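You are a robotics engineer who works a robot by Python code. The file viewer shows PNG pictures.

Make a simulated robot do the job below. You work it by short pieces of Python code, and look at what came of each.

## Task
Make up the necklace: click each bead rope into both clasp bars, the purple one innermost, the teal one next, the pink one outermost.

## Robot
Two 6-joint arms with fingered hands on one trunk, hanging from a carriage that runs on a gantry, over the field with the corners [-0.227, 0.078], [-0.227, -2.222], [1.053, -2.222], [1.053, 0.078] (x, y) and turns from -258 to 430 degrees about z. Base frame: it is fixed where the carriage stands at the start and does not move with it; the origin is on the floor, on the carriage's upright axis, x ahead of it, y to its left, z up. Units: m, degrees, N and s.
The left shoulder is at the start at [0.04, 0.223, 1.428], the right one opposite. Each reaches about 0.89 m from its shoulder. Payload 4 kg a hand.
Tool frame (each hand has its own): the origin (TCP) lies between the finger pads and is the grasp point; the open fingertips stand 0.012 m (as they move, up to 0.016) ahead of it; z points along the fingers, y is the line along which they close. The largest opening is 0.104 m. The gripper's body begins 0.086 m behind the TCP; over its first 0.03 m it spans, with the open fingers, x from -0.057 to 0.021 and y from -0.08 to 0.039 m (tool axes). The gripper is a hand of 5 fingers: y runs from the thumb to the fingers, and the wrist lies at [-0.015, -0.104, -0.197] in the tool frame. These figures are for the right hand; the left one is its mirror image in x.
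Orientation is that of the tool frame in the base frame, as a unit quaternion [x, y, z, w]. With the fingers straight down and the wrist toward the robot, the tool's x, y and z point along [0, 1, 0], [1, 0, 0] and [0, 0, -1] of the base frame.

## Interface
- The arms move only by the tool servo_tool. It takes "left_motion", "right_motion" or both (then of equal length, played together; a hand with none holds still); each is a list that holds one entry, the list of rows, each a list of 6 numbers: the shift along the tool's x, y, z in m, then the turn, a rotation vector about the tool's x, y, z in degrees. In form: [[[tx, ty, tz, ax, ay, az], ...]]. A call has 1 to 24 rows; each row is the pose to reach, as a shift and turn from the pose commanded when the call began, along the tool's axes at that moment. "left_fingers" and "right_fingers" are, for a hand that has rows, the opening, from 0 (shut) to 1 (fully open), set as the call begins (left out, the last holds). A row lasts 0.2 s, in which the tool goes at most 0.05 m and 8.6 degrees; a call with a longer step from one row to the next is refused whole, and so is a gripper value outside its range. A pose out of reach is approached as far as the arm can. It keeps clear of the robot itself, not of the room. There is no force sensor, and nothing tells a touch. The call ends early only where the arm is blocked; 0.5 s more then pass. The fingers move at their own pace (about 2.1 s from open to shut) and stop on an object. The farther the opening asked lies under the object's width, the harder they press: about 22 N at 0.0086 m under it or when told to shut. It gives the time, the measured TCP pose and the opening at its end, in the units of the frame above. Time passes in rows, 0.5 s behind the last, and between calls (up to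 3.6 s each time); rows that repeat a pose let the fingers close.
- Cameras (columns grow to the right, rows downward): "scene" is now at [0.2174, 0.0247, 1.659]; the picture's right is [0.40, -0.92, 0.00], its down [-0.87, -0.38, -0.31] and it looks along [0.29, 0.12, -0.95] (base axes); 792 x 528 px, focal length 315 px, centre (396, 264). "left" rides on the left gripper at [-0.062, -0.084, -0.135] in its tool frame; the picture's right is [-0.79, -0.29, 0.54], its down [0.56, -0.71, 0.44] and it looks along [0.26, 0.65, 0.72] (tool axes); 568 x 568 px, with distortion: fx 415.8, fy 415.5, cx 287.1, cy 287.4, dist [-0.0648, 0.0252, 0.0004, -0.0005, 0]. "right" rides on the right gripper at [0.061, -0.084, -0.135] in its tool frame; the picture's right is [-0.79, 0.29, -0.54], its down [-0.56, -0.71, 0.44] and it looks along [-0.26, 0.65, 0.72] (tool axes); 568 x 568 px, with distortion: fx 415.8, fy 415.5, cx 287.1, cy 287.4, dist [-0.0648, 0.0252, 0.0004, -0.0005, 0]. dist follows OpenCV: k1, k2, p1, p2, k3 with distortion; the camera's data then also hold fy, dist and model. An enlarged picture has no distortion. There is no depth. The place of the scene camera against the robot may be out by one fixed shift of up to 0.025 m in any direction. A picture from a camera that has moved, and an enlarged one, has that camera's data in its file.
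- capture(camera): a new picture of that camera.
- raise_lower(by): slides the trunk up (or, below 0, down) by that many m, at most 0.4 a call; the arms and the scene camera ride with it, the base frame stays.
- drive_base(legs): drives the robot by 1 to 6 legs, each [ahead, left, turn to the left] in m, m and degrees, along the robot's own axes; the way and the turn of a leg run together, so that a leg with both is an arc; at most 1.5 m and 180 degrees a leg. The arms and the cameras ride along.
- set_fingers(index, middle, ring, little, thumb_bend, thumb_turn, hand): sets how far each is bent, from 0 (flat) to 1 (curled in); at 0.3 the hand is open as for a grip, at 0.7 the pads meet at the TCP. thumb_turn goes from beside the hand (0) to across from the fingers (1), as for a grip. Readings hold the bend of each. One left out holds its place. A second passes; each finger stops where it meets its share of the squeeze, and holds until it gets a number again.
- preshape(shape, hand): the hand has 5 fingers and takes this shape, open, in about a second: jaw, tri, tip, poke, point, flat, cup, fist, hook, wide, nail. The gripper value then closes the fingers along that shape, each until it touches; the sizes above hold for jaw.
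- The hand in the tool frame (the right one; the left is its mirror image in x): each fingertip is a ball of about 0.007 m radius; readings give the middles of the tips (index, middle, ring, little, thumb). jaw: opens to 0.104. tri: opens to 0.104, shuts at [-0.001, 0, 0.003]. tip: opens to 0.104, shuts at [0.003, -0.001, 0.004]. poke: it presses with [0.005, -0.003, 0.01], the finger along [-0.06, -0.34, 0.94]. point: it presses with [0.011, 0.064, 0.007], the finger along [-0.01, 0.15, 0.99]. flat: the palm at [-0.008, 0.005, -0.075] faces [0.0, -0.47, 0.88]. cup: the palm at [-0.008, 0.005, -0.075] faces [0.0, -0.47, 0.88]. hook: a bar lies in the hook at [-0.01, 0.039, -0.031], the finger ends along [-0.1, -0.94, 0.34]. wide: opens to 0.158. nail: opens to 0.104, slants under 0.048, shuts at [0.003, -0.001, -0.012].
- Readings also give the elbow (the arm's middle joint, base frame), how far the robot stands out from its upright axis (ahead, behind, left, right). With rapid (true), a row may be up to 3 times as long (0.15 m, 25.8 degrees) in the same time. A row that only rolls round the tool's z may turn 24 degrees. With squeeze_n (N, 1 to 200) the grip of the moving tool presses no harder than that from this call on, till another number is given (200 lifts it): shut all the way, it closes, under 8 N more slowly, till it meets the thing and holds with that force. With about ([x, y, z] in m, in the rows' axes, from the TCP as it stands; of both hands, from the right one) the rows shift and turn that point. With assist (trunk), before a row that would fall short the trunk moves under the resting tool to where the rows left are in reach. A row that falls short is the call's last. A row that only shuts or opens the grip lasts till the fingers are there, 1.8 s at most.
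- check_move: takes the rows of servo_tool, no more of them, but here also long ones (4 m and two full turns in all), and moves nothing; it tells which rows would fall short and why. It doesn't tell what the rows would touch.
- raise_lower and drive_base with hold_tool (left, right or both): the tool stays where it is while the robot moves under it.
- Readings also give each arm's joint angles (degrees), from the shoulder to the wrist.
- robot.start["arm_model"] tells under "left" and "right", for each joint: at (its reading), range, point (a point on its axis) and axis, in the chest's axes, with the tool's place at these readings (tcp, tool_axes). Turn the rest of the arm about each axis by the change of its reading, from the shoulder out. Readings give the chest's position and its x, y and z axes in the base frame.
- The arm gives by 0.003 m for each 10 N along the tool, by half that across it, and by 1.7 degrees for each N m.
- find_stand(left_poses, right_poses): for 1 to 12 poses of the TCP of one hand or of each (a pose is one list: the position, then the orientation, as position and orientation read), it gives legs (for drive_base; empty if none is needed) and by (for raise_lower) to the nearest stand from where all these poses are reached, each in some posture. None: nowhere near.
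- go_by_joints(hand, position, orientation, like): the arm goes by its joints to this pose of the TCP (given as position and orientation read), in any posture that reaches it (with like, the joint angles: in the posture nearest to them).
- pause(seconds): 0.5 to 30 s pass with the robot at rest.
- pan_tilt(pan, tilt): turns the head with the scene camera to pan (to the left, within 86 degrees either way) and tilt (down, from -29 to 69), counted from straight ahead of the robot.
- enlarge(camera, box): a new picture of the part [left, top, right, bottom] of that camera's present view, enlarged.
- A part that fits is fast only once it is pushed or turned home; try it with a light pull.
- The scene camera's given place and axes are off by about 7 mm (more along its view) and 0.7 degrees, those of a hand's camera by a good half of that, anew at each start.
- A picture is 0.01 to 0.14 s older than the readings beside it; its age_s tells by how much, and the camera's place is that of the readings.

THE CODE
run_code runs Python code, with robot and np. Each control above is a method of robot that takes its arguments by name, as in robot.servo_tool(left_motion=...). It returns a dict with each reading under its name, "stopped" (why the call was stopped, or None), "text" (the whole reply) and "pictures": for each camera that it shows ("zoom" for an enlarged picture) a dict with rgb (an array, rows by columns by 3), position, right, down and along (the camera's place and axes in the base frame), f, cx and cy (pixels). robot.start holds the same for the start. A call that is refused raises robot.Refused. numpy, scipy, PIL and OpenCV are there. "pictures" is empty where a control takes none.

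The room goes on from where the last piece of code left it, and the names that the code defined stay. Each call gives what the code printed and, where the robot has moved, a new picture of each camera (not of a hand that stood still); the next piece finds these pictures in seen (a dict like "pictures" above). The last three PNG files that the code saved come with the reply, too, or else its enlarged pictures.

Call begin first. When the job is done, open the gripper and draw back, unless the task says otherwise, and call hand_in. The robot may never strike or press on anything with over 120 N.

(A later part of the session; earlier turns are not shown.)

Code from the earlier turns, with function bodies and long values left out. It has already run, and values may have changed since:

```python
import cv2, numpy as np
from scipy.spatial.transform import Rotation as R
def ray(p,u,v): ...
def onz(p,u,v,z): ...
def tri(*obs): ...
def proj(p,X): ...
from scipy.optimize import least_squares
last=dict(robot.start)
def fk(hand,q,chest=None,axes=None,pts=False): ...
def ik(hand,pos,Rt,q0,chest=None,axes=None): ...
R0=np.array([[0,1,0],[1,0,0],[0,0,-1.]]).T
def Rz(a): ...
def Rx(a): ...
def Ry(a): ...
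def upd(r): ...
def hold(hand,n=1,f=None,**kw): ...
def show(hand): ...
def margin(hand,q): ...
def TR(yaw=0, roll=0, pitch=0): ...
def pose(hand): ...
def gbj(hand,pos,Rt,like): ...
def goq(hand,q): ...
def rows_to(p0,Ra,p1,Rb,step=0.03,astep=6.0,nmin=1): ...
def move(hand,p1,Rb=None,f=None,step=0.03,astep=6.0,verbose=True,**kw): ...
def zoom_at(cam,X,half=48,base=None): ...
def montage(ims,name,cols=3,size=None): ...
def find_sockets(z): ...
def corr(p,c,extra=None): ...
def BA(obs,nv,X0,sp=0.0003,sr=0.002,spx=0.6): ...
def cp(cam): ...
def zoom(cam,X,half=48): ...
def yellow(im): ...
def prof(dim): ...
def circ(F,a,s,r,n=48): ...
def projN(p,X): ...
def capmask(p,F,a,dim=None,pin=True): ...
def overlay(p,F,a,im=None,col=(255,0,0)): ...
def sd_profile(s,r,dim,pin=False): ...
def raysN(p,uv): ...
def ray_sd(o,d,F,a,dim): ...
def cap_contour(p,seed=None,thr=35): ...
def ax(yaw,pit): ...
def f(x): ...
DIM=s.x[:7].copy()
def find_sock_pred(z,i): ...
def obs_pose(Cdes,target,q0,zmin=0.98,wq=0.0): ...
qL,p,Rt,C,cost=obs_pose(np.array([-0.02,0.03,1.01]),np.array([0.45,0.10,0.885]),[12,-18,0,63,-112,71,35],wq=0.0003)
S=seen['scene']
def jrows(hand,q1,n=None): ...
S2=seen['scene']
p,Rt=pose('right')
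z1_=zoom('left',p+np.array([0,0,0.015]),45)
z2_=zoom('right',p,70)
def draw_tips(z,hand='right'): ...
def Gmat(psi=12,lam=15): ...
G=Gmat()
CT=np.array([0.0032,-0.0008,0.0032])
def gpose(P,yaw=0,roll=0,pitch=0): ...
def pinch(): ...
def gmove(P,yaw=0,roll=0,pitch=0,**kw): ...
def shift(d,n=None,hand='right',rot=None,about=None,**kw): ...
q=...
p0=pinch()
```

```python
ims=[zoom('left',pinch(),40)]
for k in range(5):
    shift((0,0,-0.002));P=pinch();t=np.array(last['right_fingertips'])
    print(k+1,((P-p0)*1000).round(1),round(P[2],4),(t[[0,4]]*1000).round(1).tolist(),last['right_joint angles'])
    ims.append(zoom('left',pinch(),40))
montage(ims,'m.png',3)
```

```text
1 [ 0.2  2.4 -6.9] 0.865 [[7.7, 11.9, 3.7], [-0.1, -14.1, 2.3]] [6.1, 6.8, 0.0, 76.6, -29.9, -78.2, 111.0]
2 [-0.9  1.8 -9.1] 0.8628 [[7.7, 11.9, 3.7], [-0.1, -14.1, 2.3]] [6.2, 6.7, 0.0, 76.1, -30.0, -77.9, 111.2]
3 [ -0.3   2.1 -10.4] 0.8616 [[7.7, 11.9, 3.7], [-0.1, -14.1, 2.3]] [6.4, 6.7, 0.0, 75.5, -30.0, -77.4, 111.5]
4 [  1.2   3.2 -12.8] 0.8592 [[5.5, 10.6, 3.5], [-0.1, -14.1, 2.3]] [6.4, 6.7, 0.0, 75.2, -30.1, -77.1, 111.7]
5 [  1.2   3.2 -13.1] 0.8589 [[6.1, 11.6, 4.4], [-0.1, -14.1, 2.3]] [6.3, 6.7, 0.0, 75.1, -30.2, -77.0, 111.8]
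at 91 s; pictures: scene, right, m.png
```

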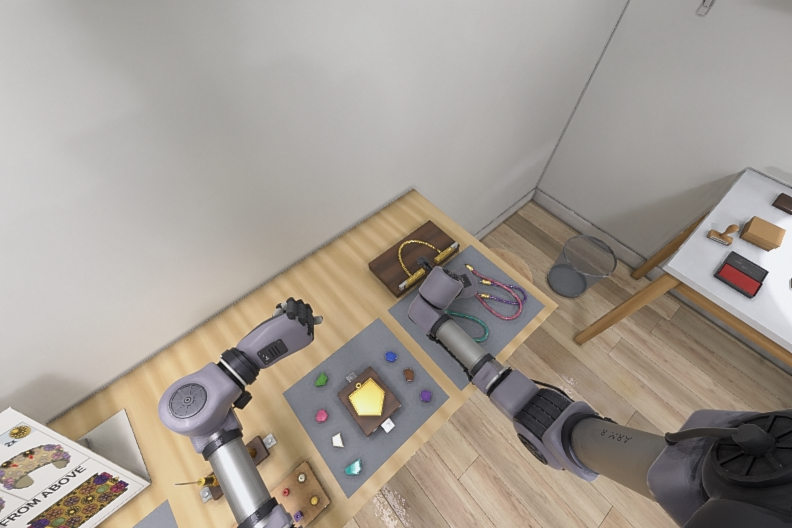

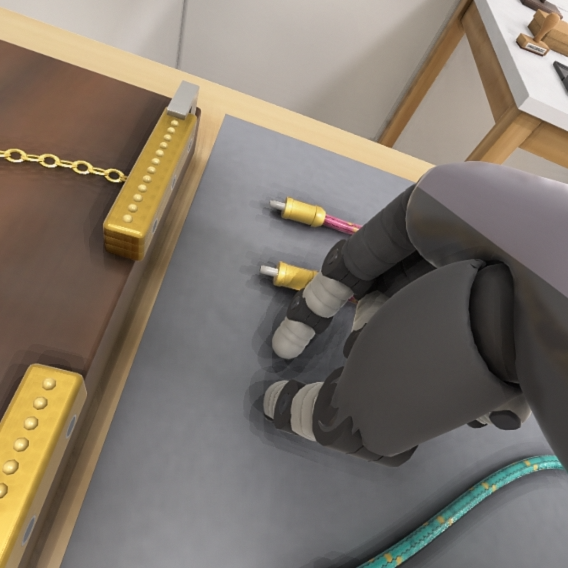

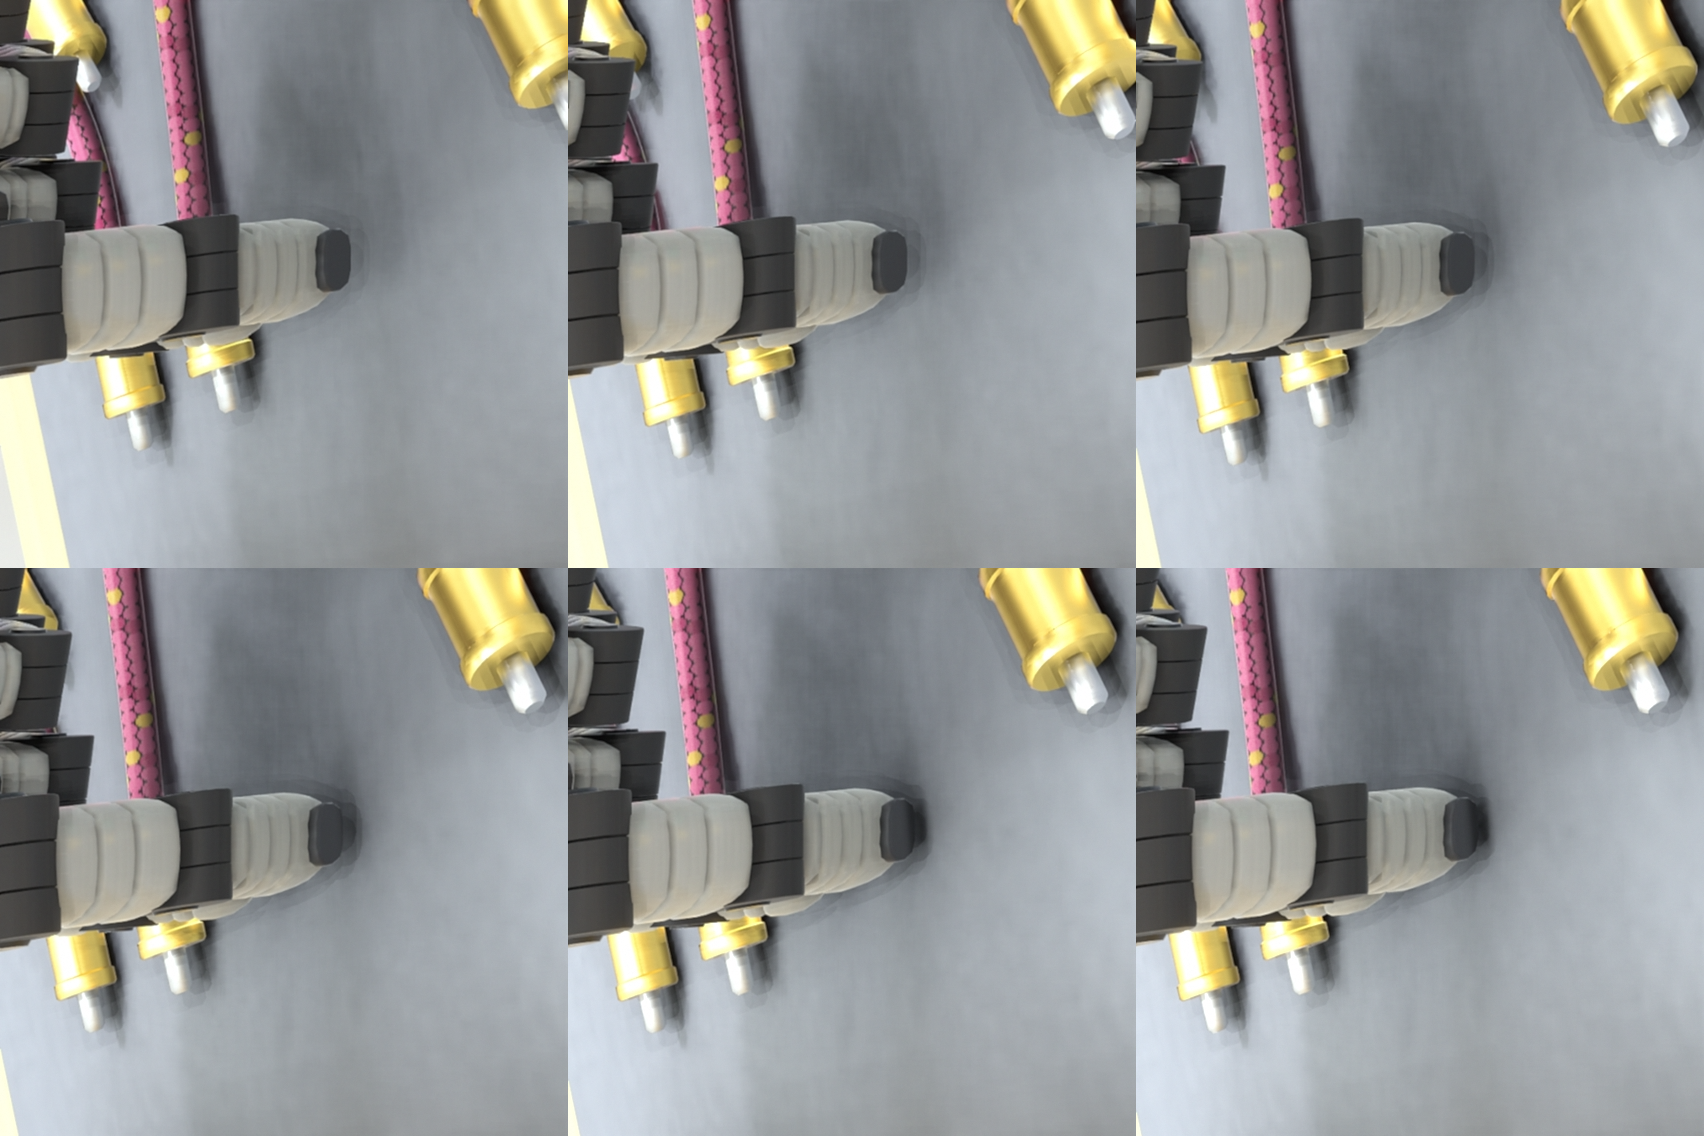

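```python
shift((0,0,0.02),4)
ps=[];Rs=[]
for k in range(4):
    shift((0,0,0.001*(-1)**k));p,Rt=pose('right');ps.append(p-np.array([0,0,0.001*(k%2==0)]));Rs.append(Rt)
print(np.array(ps))
CMD={'right':(np.mean(ps,0),R.from_matrix(Rs).mean().as_matrix()),'left':pose('left')}
def play(hand,poses,f=None,**kw):
    """poses: list of absolute (p,R); split into calls of 24 rows"""
    r=None
    for i in range(0,len(poses),24):
        p0,Ra=CMD[hand];ch=poses[i:i+24]
        rows=[[float(a) for a in np.r_[Ra.T@(p-p0),R.from_matrix(Ra.T@Rt).as_rotvec(degrees=True)]] for p,Rt in ch]
        a={hand+'_motion':[rows]}
        if f is not None and i==0: a[hand+'_fingers']=f
        r=upd(robot.servo_tool(**a,**kw))
        p,Rt=pose(hand)
        if r['stopped'] or 'short' in r['text'] or np.linalg.norm(p-ch[-1][0])>0.012:
            print('!!',r['text'][:600]);CMD[hand]=(p,Rt);return r
        CMD[hand]=ch[-1]
    return r
def interp(A,B,step,astep,nmin=1):
    rv=R.from_matrix(A[1].T@B[1]).as_rotvec()
    n=max(nmin,int(np.ceil(np.linalg.norm(B[0]-A[0])/step-1e-6)),int(np.ceil(np.degrees(np.linalg.norm(rv))/astep-1e-6)))
    return [(A[0]+(B[0]-A[0])*k/n,A[1]@R.from_rotvec(rv*k/n).as_matrix()) for k in range(1,n+1)]
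def rep(hand='right'):
    p,Rn=pose(hand);p1,Rb=CMD[hand]
    print(hand,'pinch' if hand=='right' else 'tcp',pinch() if hand=='right' else p,'err',((p-p1)*1000).round(1),R.from_matrix(Rn@Rb.T).as_rotvec(degrees=True).round(1),'w',last[hand+'_width'],'q',last[hand+'_joint angles'])
def path(hand,ways,f=None,step=0.025,astep=6.0,settle=1,verbose=True,**kw):
    P=[];A=CMD[hand]
    for B in ways:
        B=(np.array(B[0],float),A[1] if B[1] is None else B[1]);P+=interp(A,B,step,astep);A=B
    r=play(hand,P+[P[-1]]*settle,f,**kw)
    if verbose: rep(hand)
    return r
def move(hand,p1,Rb=None,**kw): return path(hand,[(p1,Rb)],**kw)
def gmove(P,yaw=0,roll=0,pitch=0,**kw): return path('right',[gpose(P,yaw,roll,pitch)],**kw)
def shift(d,hand='right',step=0.01,**kw): return path(hand,[(CMD[hand][0]+np.array(d,float),None)],step=step,**kw)
def grip(f,n=1,**kw):
    r=play('right',[CMD['right']]*n,f,**kw);rep();t=np.array(last['right_fingertips']);print('  tips',(t[[0,4]]*1000).round(1).tolist());return r
def fit_cap(pics,F0,yaw0,pit0=0,zfix=None,pitfix=None,loss='cauchy',thr=35,sub=4,ret=False):
    pics=pics if isinstance(pics,list) else [pics];D=[]
    for p in pics:
        ct=cap_contour(p,proj(p,F0-ax(np.radians(yaw0),np.radians(pit0))*0.004),thr)[::sub];D.append((p,)+raysN(p,ct)+(ct,))
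    def f(x):
        r=[ray_sd(o,d,x[:3],ax(x[3],x[4]),DIM)*p['f']/np.linalg.norm(x[:3]-o) for p,o,d,ct in D]
        return np.r_[np.concatenate(r),np.repeat([0 if zfix is None else (x[2]-zfix)*2000,0 if pitfix is None else (x[4]-np.radians(pitfix))*50],30)]
    x=np.r_[F0,np.radians([yaw0,pit0])]
    for ls,fs in (('soft_l1',2),(loss,1)):
        s=least_squares(f,x,loss=ls,f_scale=fs,x_scale=[.001,.001,.001,.1,.1],max_nfev=25);x=s.x
    return x[:3],np.degrees(x[3]),np.degrees(x[4]),round(float(np.median(abs(s.fun[:-60]))),2)
def ov(p,fit): return overlay(p,fit[0],ax(np.radians(fit[1]),np.radians(fit[2])))
ZC=0.8562
F=np.array([0.5089,0.0797,ZC])
gmove(F+[0,-0.03,0.035],2,f=0.26)
z=zoom('right',F+[0,-0.01,0],48);fit=fit_cap(z,F,2,zfix=ZC,pitfix=0);print(fit);print(fit_cap(z,F,2))
montage([ov(z,fit)],'m.png',1)
```

```text
[[0.4606 0.0664 0.8791]
 [0.4606 0.0663 0.8801]
 [0.4598 0.0649 0.8799]
 [0.4609 0.066  0.8793]]
right pinch [0.509  0.0499 0.891 ] err [ 0.   0.2 -0.2] [-0.   0.1 -0.4] w 0.029 q [2.2, 14.6, 0.0, 84.2, -21.5, -80.4, 107.7]
(array([0.5099, 0.0793, 0.8563]), np.float64(2.172133375592413), np.float64(-0.31157361238619347), 0.68)
(array([0.5096, 0.0796, 0.8569]), np.float64(1.187672109808708), np.float64(-2.99999505612079), 0.37)
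at 95 s; pictures: scene, right, m.png
```

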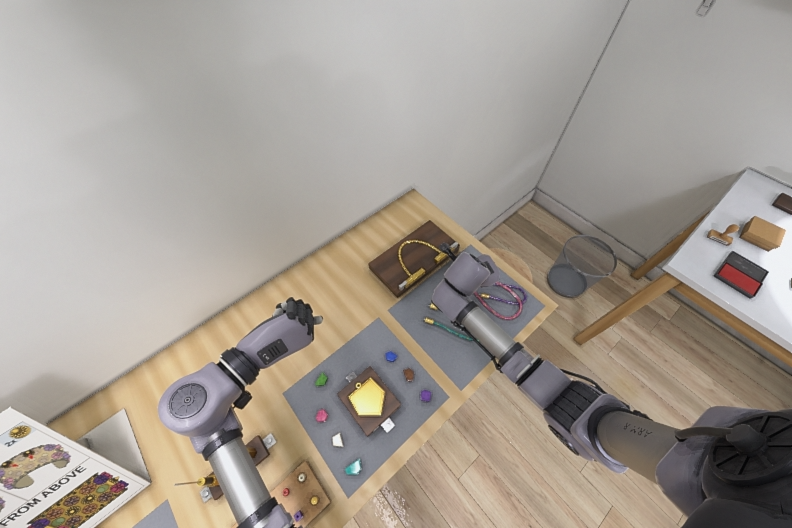

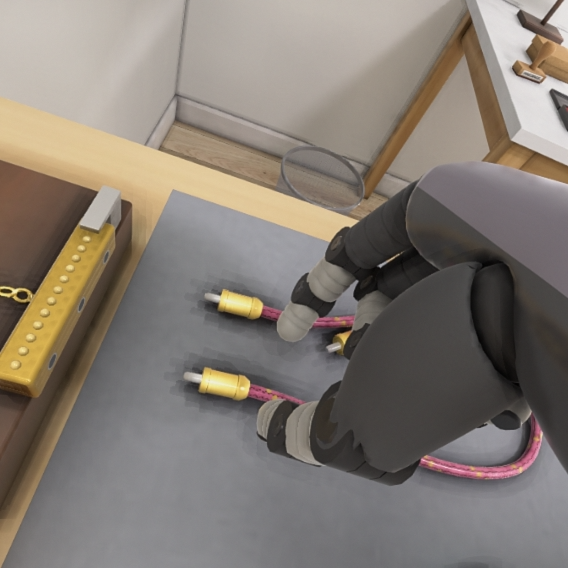

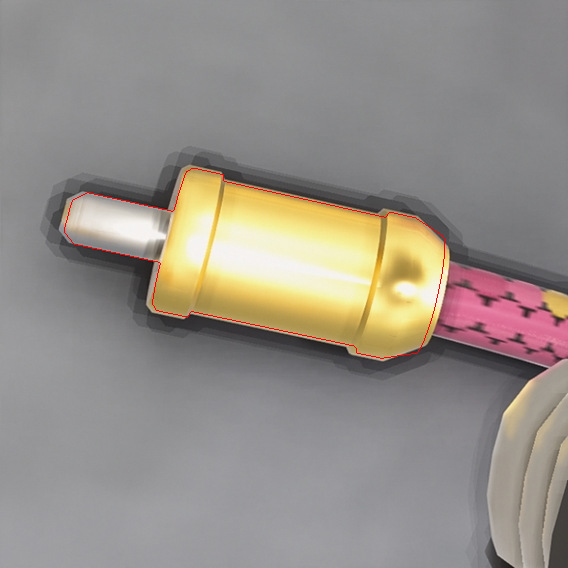

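```python
DIM[6]=0.0216;DIM[2]=0.0043
fit=fit_cap(z,F,2,zfix=ZC);print(fit)
F=fit[0];yaw=fit[1];a=ax(np.radians(yaw),0)
Pg=F-a*0.0115;Pg[2]=0.8597
path('right',[gpose(Pg+[0,0,0.02],yaw,-2),gpose(Pg,yaw,-2)],step=0.006,f=0.22,settle=2)
ims=[zoom('right',Pg,55),zoom('left',Pg,40)]
grip(0.0,1,squeeze_n=15)
grip(None,3)
ims+=[zoom('right',Pg,55),zoom('left',Pg,40)]
montage(ims,'m.png',2)
```

```text
(array([0.5099, 0.0795, 0.8563]), np.float64(1.191153543979928), np.float64(-2.9083210621579423), 0.41)
right pinch [0.5106 0.0664 0.8605] err [ 0.4 -1.6  0.8] [-0.1  0.4 -0. ] w 0.0201 q [6.4, 12.4, 0.0, 72.9, -26.2, -73.9, 110.9]
right pinch [0.5108 0.0665 0.8607] err [ 0.6 -1.5  1. ] [-0.1  0.4 -0. ] w 0.0049 q [6.4, 12.4, 0.0, 72.9, -26.2, -73.9, 110.9]
  tips [[6.5, 7.9, 3.7], [0.0, -11.4, 2.9]]
right pinch [0.5108 0.0665 0.8607] err [ 0.6 -1.5  1. ] [-0.1  0.4 -0. ] w 0.0048 q [6.4, 12.4, 0.0, 72.9, -26.2, -73.9, 110.9]
  tips [[6.5, 7.9, 3.7], [0.0, -11.4, 2.9]]
at 99 s; pictures: scene, right, m.png
```

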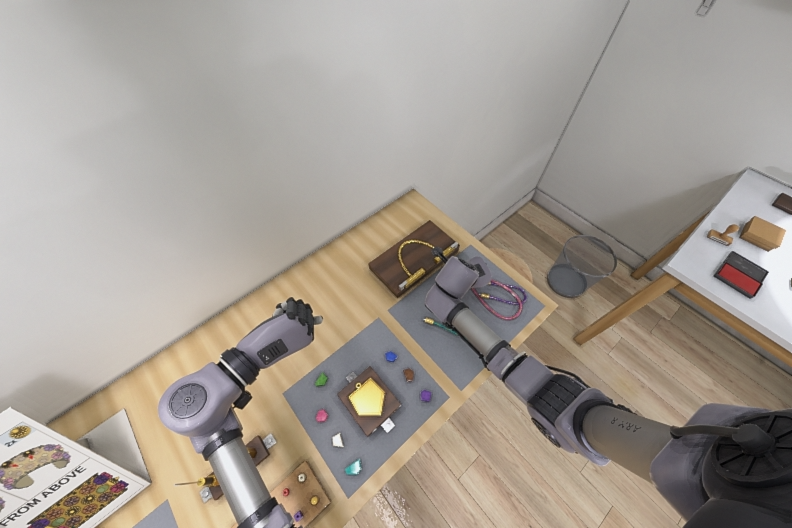

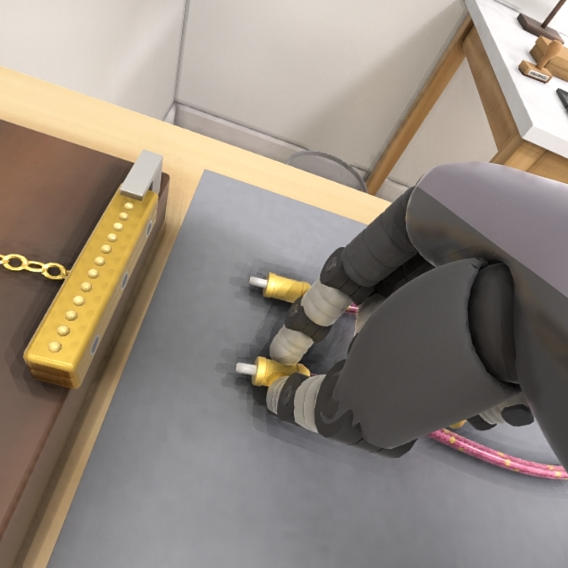

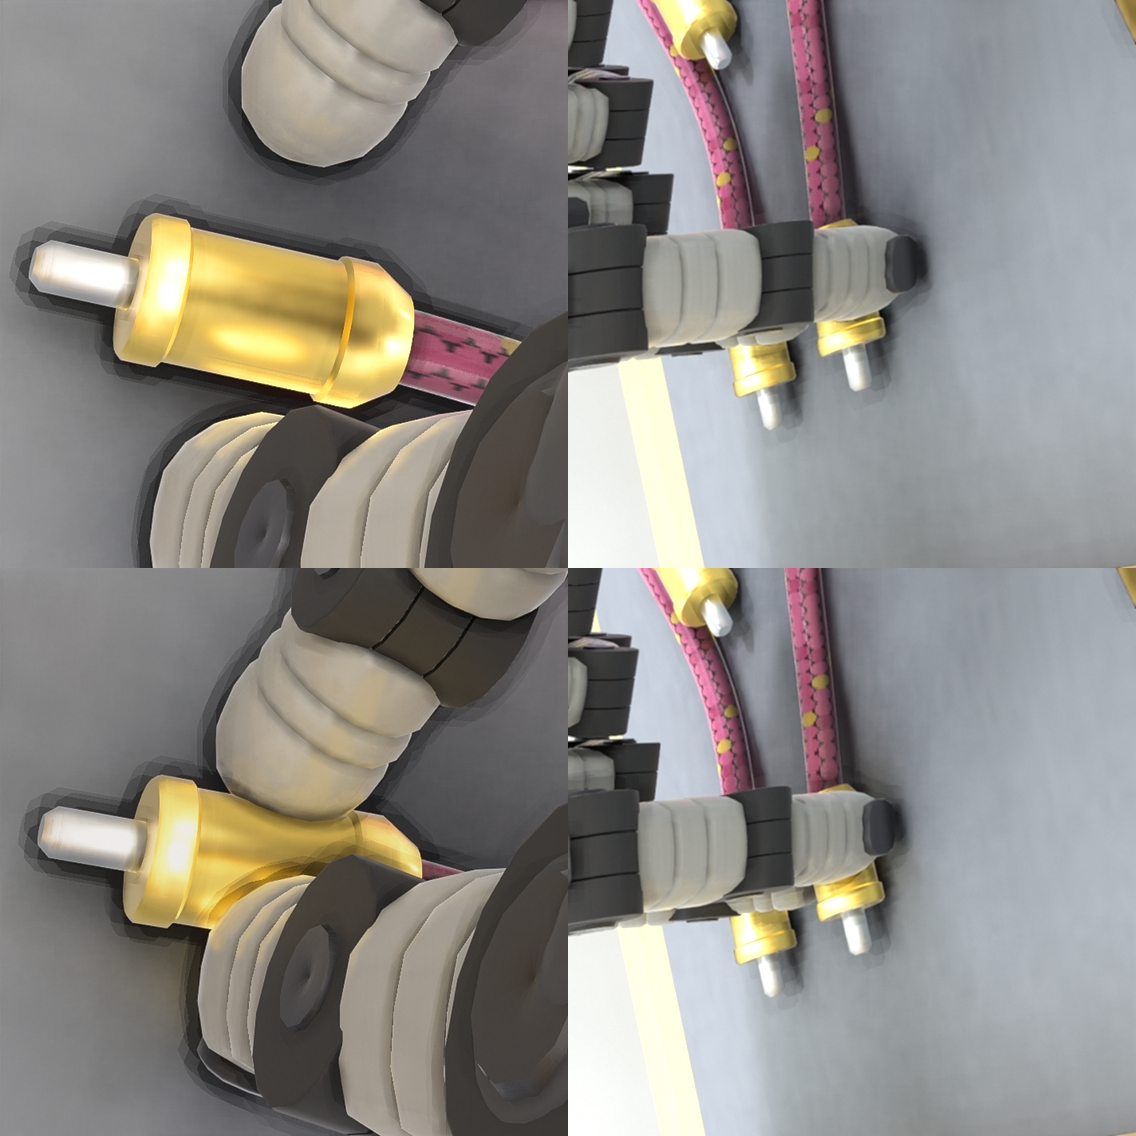

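```python
shift((0,0,0.012),step=0.004)
ims=[zoom('right',pinch(),55),zoom('left',pinch(),40)]
print(last['right_fingertips'])
fit=fit_cap(ims[0],F+[0,0,0.012],2);print(fit)
montage([ov(ims[0],fit),ims[1]],'m.png',2)
```

```text
right pinch [0.5115 0.0665 0.8725] err [ 1.3 -1.5  0.8] [-0.1  0.4 -0. ] w 0.0 q [6.0, 12.7, 0.0, 75.6, -25.7, -76.0, 109.8]
[[0.0061, 0.0041, 0.0056], [-0.0105, -0.004, -0.0487], [-0.0251, -0.0073, -0.0548], [-0.042, -0.0103, -0.062], [-0.0007, -0.006, 0.0027]]
(array([0.5107, 0.0792, 0.8567]), np.float64(-1.3287133877377209), np.float64(-8.783800424075947), 1.19)
at 100 s; pictures: scene, right, m.png
```

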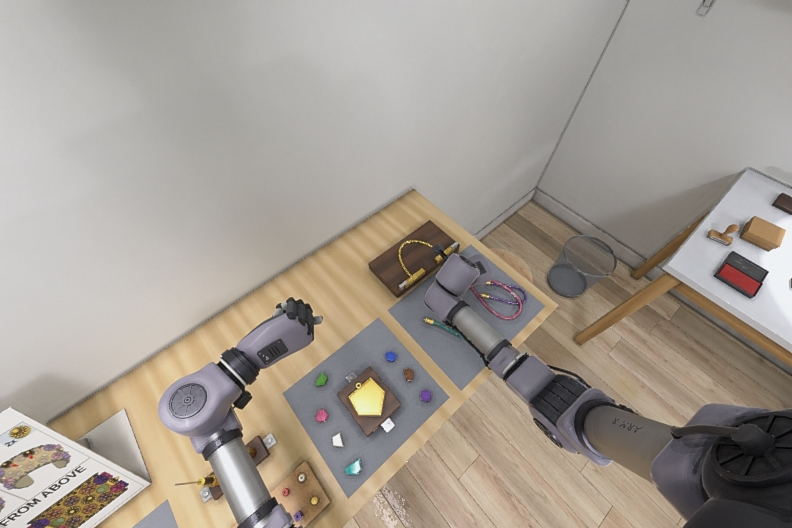

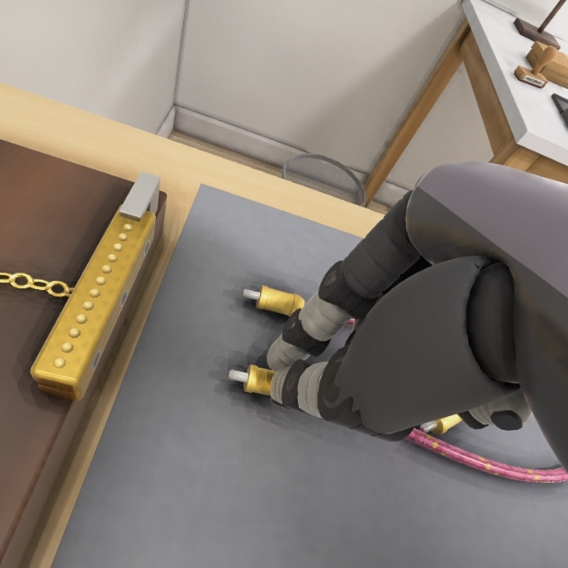

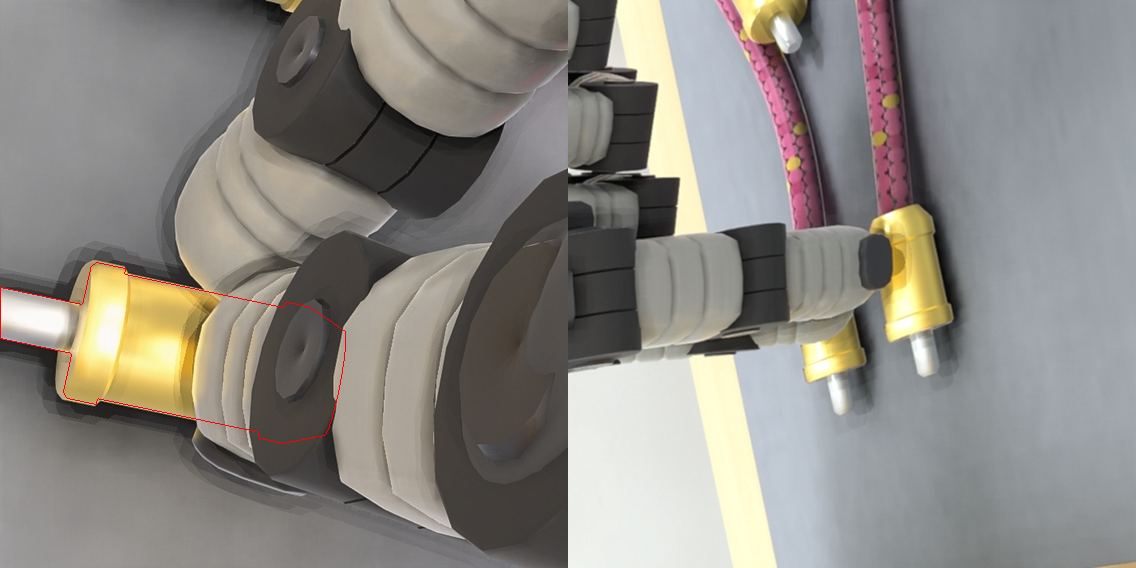

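```python
shift((0,0,0.05),f=0.25,step=0.02)
upd(robot.preshape(shape='nail',hand='right'))
move('right',np.array([0.45,0.05,0.95]),TR(90)@R.from_euler('y',0,degrees=True).as_matrix(),f=0.3)
# turn so that tool x points at the left camera
Cl=cp('left')['position'];p,Rt=CMD['right'];xx=(Cl-p)/np.linalg.norm(Cl-p);yy=np.cross([0,0,-1],xx);yy/=np.linalg.norm(yy)
Rv=np.array([xx,yy,np.cross(xx,yy)]).T
print(ik('right',p,Rv,last['right_joint angles']))
move('right',p,Rv)
ims=[]
for f in (0.21,0.10,0.05):
    grip(f,4);ims.append(draw_tips(zoom('left',p-Rv[:,2]*0.025,45)))
upd(robot.preshape(shape='tip',hand='right'))
for f in (0.21,0.10,0.05):
    grip(f,8);ims.append(draw_tips(zoom('left',p-Rv[:,2]*0.025,45)))
print(proj(zoom('left',p-Rv[:,2]*0.025,45),p),[proj(zoom('left',p-Rv[:,2]*0.025,45),p+Rv[:,k]*0.01) for k in (1,2)])
montage(ims,'m.png',3)
```

```text
right pinch [0.5088 0.0655 0.9216] err [-1.4 -2.5 -0.1] [-0.1  0.4 -0. ] w 0.0263 q [5.1, 14.3, 0.0, 86.0, -23.4, -84.5, 105.8]
right pinch [0.4477 0.0506 0.946 ] err [ 0.9  1.4 -0.8] [ 0.1 -0.1 -0.2] w 0.0315 q [-9.8, 32.8, 0.0, 107.8, 25.8, -58.7, 11.0]
(array([-12. ,  41.3,   0. , 104.8,  45.1, -49.9,  16.8]), 0.0)
right pinch [0.447  0.05   0.9479] err [1.  0.5 0.1] [-0.1  0.4 -0.2] w 0.0315 q [-11.9, 41.5, 0.0, 104.4, 45.6, -49.7, 16.9]
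right pinch [0.4471 0.0499 0.9479] err [1.1 0.4 0.1] [-0.1  0.3 -0.2] w 0.0213 q [-11.9, 41.5, 0.0, 104.5, 45.5, -49.8, 16.9]
  tips [[6.8, 17.0, -12.0], [-0.8, -18.6, -13.4]]
right pinch [0.4472 0.0499 0.9479] err [1.2 0.4 0.1] [-0.1  0.3 -0.2] w 0.01 q [-11.9, 41.5, 0.0, 104.5, 45.5, -49.8, 16.9]
  tips [[6.5, 11.9, -11.3], [0.6, -12.7, -13.2]]
right pinch [0.4472 0.0499 0.9479] err [1.2 0.4 0.1] [-0.1  0.3 -0.2] w 0.0054 q [-11.9, 41.5, 0.0, 104.5, 45.5, -49.8, 16.9]
  tips [[7.8, 8.7, -12.7], [0.0, -9.7, -12.3]]
right pinch [0.4472 0.0499 0.9479] err [1.2 0.4 0.1] [-0.1  0.3 -0.2] w 0.0215 q [-11.9, 41.5, 0.0, 104.5, 45.5, -49.8, 16.9]
  tips [[7.1, 17.1, 4.3], [-0.3, -17.5, 3.5]]
right pinch [0.4472 0.0499 0.948 ] err [1.2 0.4 0.2] [-0.1  0.3 -0.2] w 0.0093 q [-11.9, 41.5, 0.0, 104.5, 45.5, -49.8, 16.9]
  tips [[5.9, 11.7, 3.7], [-0.4, -12.4, 3.1]]
right pinch [0.4472 0.0499 0.9479] err [1.2 0.4 0.1] [-0.1  0.3 -0.2] w 0.0066 q [-11.9, 41.5, 0.0, 104.5, 45.5, -49.8, 16.9]
  tips [[6.1, 8.5, 4.0], [0.5, -9.5, 3.8]]
[418.0813 240.5822] [array([429.3458, 296.2818]), array([474.2482, 222.4008])]
at 121 s; pictures: scene, right, m.png
```

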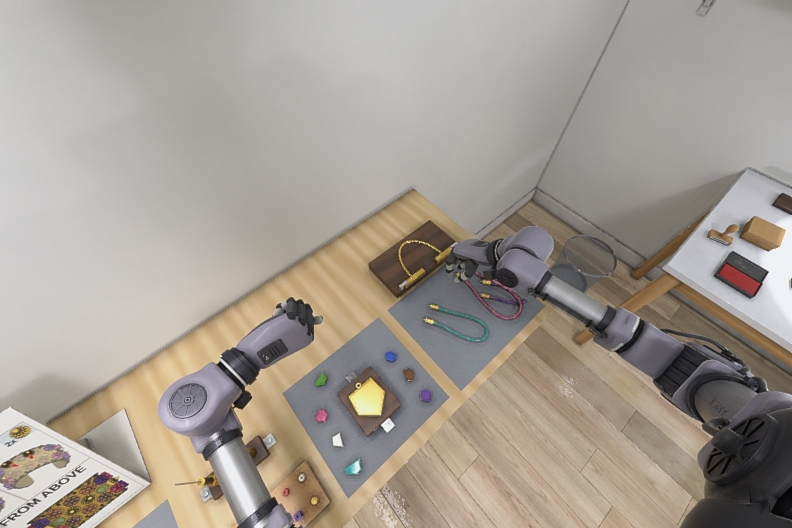

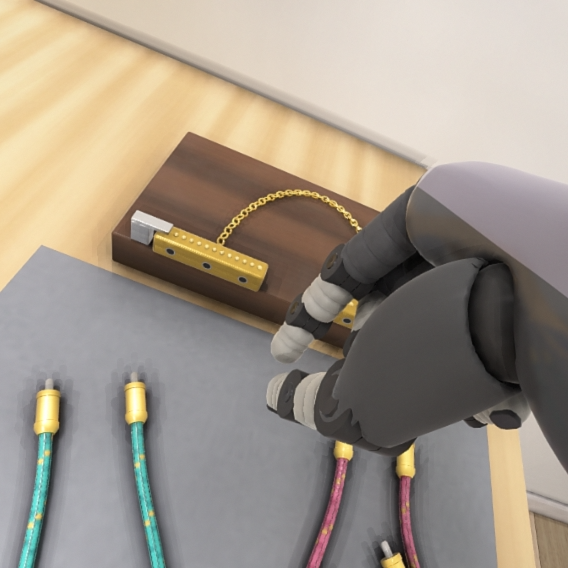

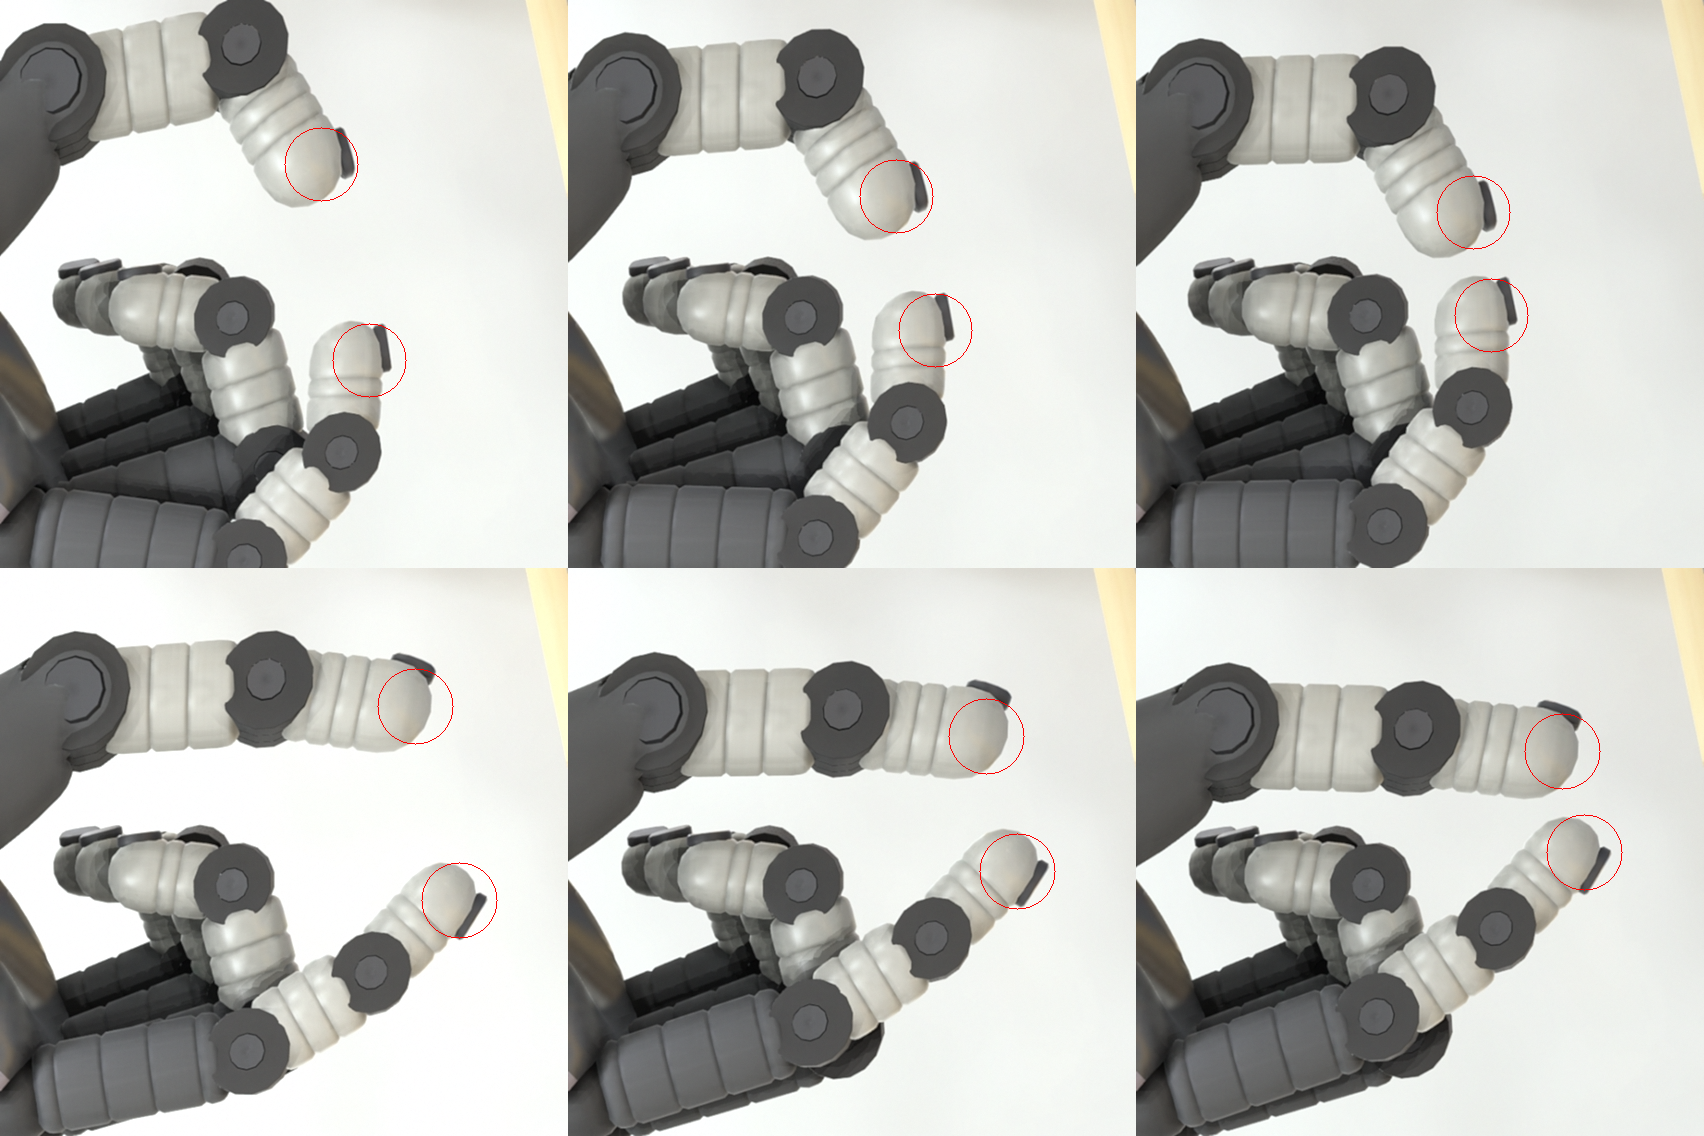

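```python
G=Gmat(12,5)
F=np.array([0.5107,0.0792,ZC])
gmove(F+[0,-0.03,0.07],0,f=0.21)
gmove(F+[0,-0.03,0.035],0)
z=zoom('right',F+[0,-0.01,0],48);fit=fit_cap(z,F,0,zfix=ZC);print(fit)
F=fit[0];yaw=fit[1];a=ax(np.radians(yaw),0)
Pg=F-a*0.0115;Pg[2]=0.8567
path('right',[gpose(Pg+[0,0,0.02],yaw,0),gpose(Pg,yaw,0)],step=0.005,settle=2)
show('right')
ims=[zoom('right',Pg,55),zoom('left',Pg,40)]
grip(0.0,1,squeeze_n=12)
grip(None,3)
ims+=[zoom('right',Pg,55),zoom('left',Pg,40)]
montage(ims,'m.png',2)
```

```text
right pinch [0.5124 0.05   0.9261] err [ 1.7  0.8 -0.1] [-0.   0.1 -0.6] w 0.0231 q [9.1, 14.6, 0.0, 83.4, -21.8, -94.6, 99.7]
right pinch [0.512  0.0484 0.8922] err [ 1.3 -0.8  1. ] [-0.1  0.2 -0.5] w 0.0231 q [9.0, 13.5, 0.0, 77.3, -22.8, -88.9, 102.2]
(array([0.5094, 0.0801, 0.8562]), np.float64(2.2066286490886786), np.float64(-0.8019917545643442), 0.53)
right pinch [0.511  0.0684 0.8586] err [ 1.1 -0.1  1.9] [-0.2 -0.2 -0.4] w 0.0222 q [12.9, 11.9, 0.0, 66.2, -25.2, -80.8, 103.1]
right tip w 0.0222 bend [0.63, 0.93, 0.95, 0.96, 0.61, 1.0] tips [[0.0073, 0.0158, 0.0034], [-0.0102, -0.0041, -0.0471], [-0.0256, -0.0072, -0.0547], [-0.0414, -0.0098, -0.0622], [-0.0002, -0.0193, 0.0032]]
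right pinch [0.5118 0.0696 0.859 ] err [1.9 1.  2.3] [ 0.3 -0.2 -0.3] w 0.0066 q [12.7, 12.0, 0.0, 66.4, -25.0, -80.4, 103.4]
  tips [[5.9, 7.9, 4.6], [-1.7, -11.3, 2.6]]
right pinch [0.5115 0.0697 0.859 ] err [1.6 1.1 2.3] [ 0.4  0.  -0.4] w 0.0063 q [12.7, 12.0, 0.0, 66.4, -24.9, -80.5, 103.3]
  tips [[5.9, 7.9, 4.6], [-1.7, -11.3, 2.6]]
at 131 s; pictures: scene, right, m.png
```

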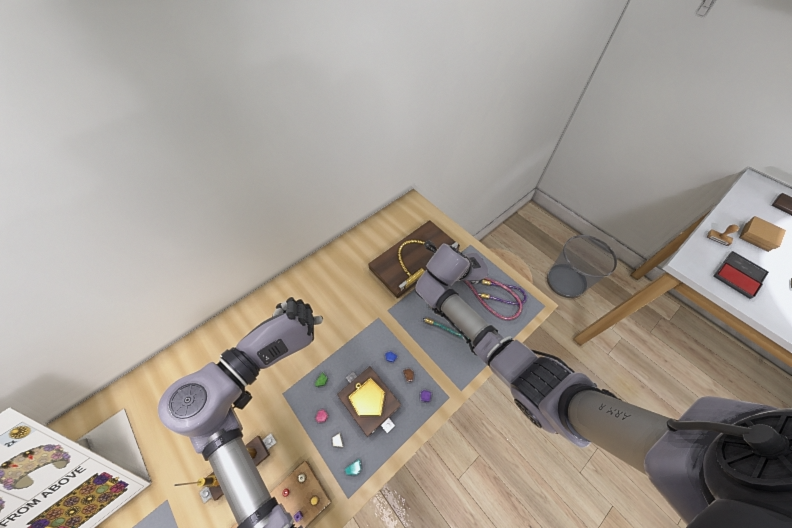

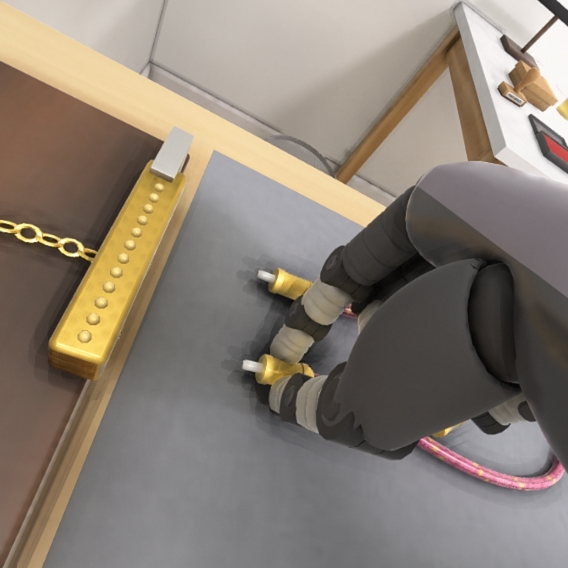

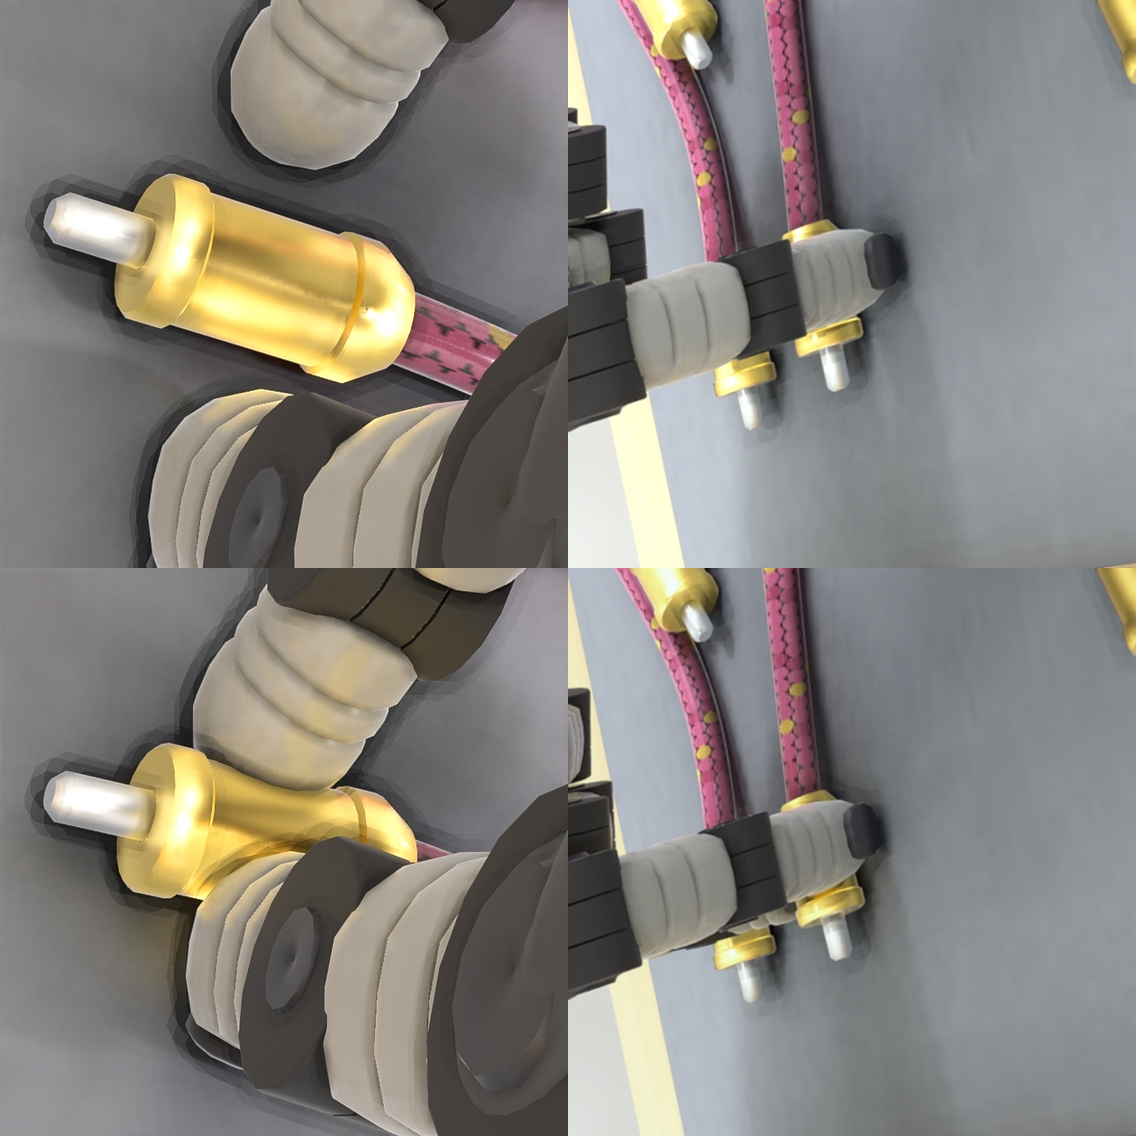

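```python
shift((0,0,0.016),step=0.004)
ims=[zoom('right',pinch(),55),zoom('left',pinch(),40)]
print(last['right_fingertips'])
fit=fit_cap(ims[0],F+[0,0,0.013],2);print(fit)
montage([ov(ims[0],fit),ims[1]],'m.png',2)
```

```text
right pinch [0.5104 0.0684 0.8733] err [ 0.5 -0.2  0.6] [-0.   0.1 -0.4] w 0.0049 q [12.2, 12.3, 0.0, 69.9, -24.2, -83.3, 101.9]
[[0.0059, 0.0079, 0.0046], [-0.0098, -0.0033, -0.0591], [-0.0274, -0.0047, -0.0661], [-0.0433, -0.0069, -0.0702], [-0.0008, -0.0103, 0.0031]]
(array([0.5081, 0.0776, 0.8688]), np.float64(6.677885976940167), np.float64(-2.538612438308777), 4.96)
at 132 s; pictures: scene, right, m.png
```

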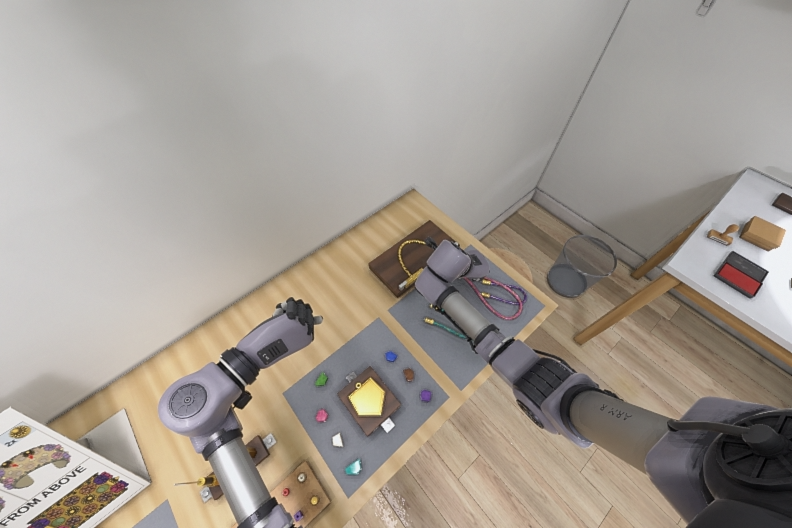

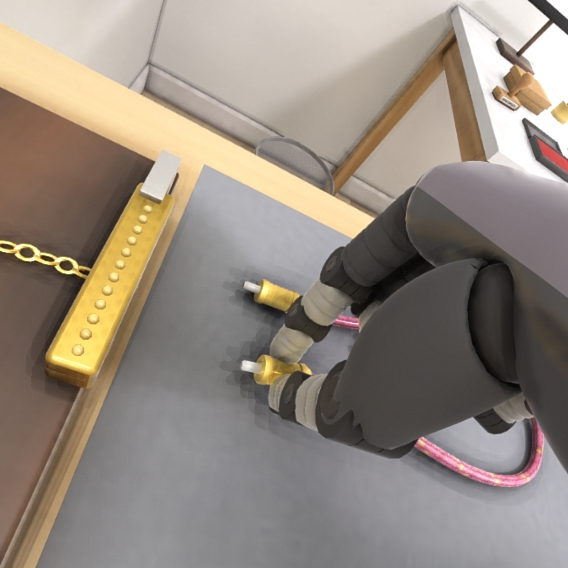

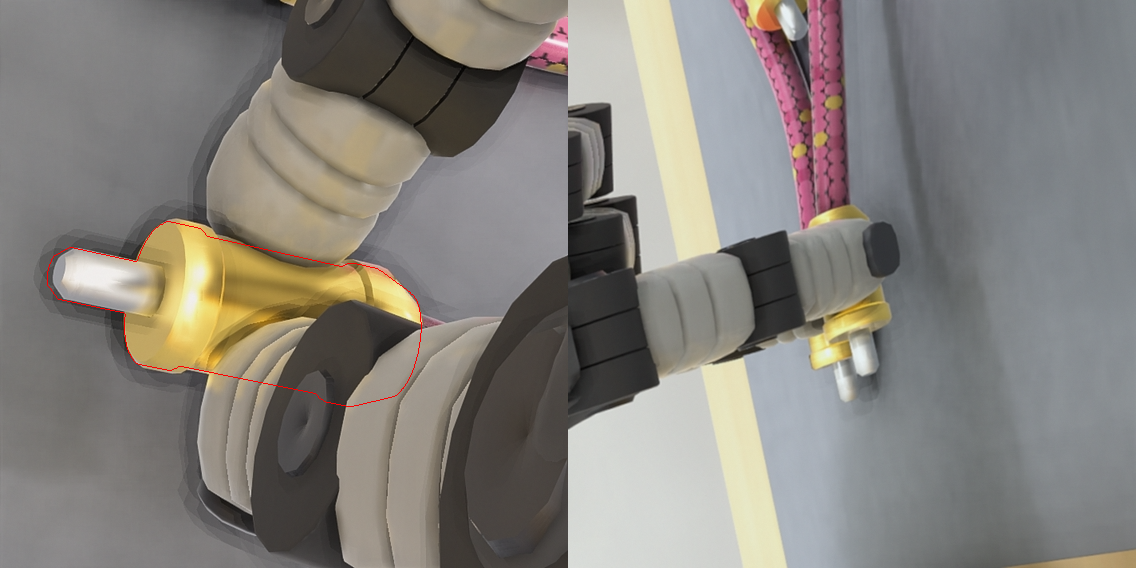

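```python
ims=[]
for k in range(3):
    r=upd(robot.pause(seconds=1.5));print(r['right_width'],r['right_fingertips'][0],r['right_fingertips'][4],r['right_bend'])
    ims.append(zoom('right',pinch(),55))
montage(ims,'m.png',3)
```

```text
0.0 [0.0053, 0.0006, 0.0037] [-0.0019, -0.0045, 0.0021] [0.71, 0.95, 0.97, 0.98, 0.7, 1.0]
0.0 [0.006, 0.0034, 0.0047] [-0.0019, -0.0061, 0.0035] [0.7, 0.94, 0.96, 0.97, 0.7, 1.0]
0.0 [0.006, 0.0034, 0.0047] [-0.0016, -0.0061, 0.0032] [0.7, 0.93, 0.95, 0.96, 0.7, 1.0]
at 137 s; pictures: scene, right, m.png
```

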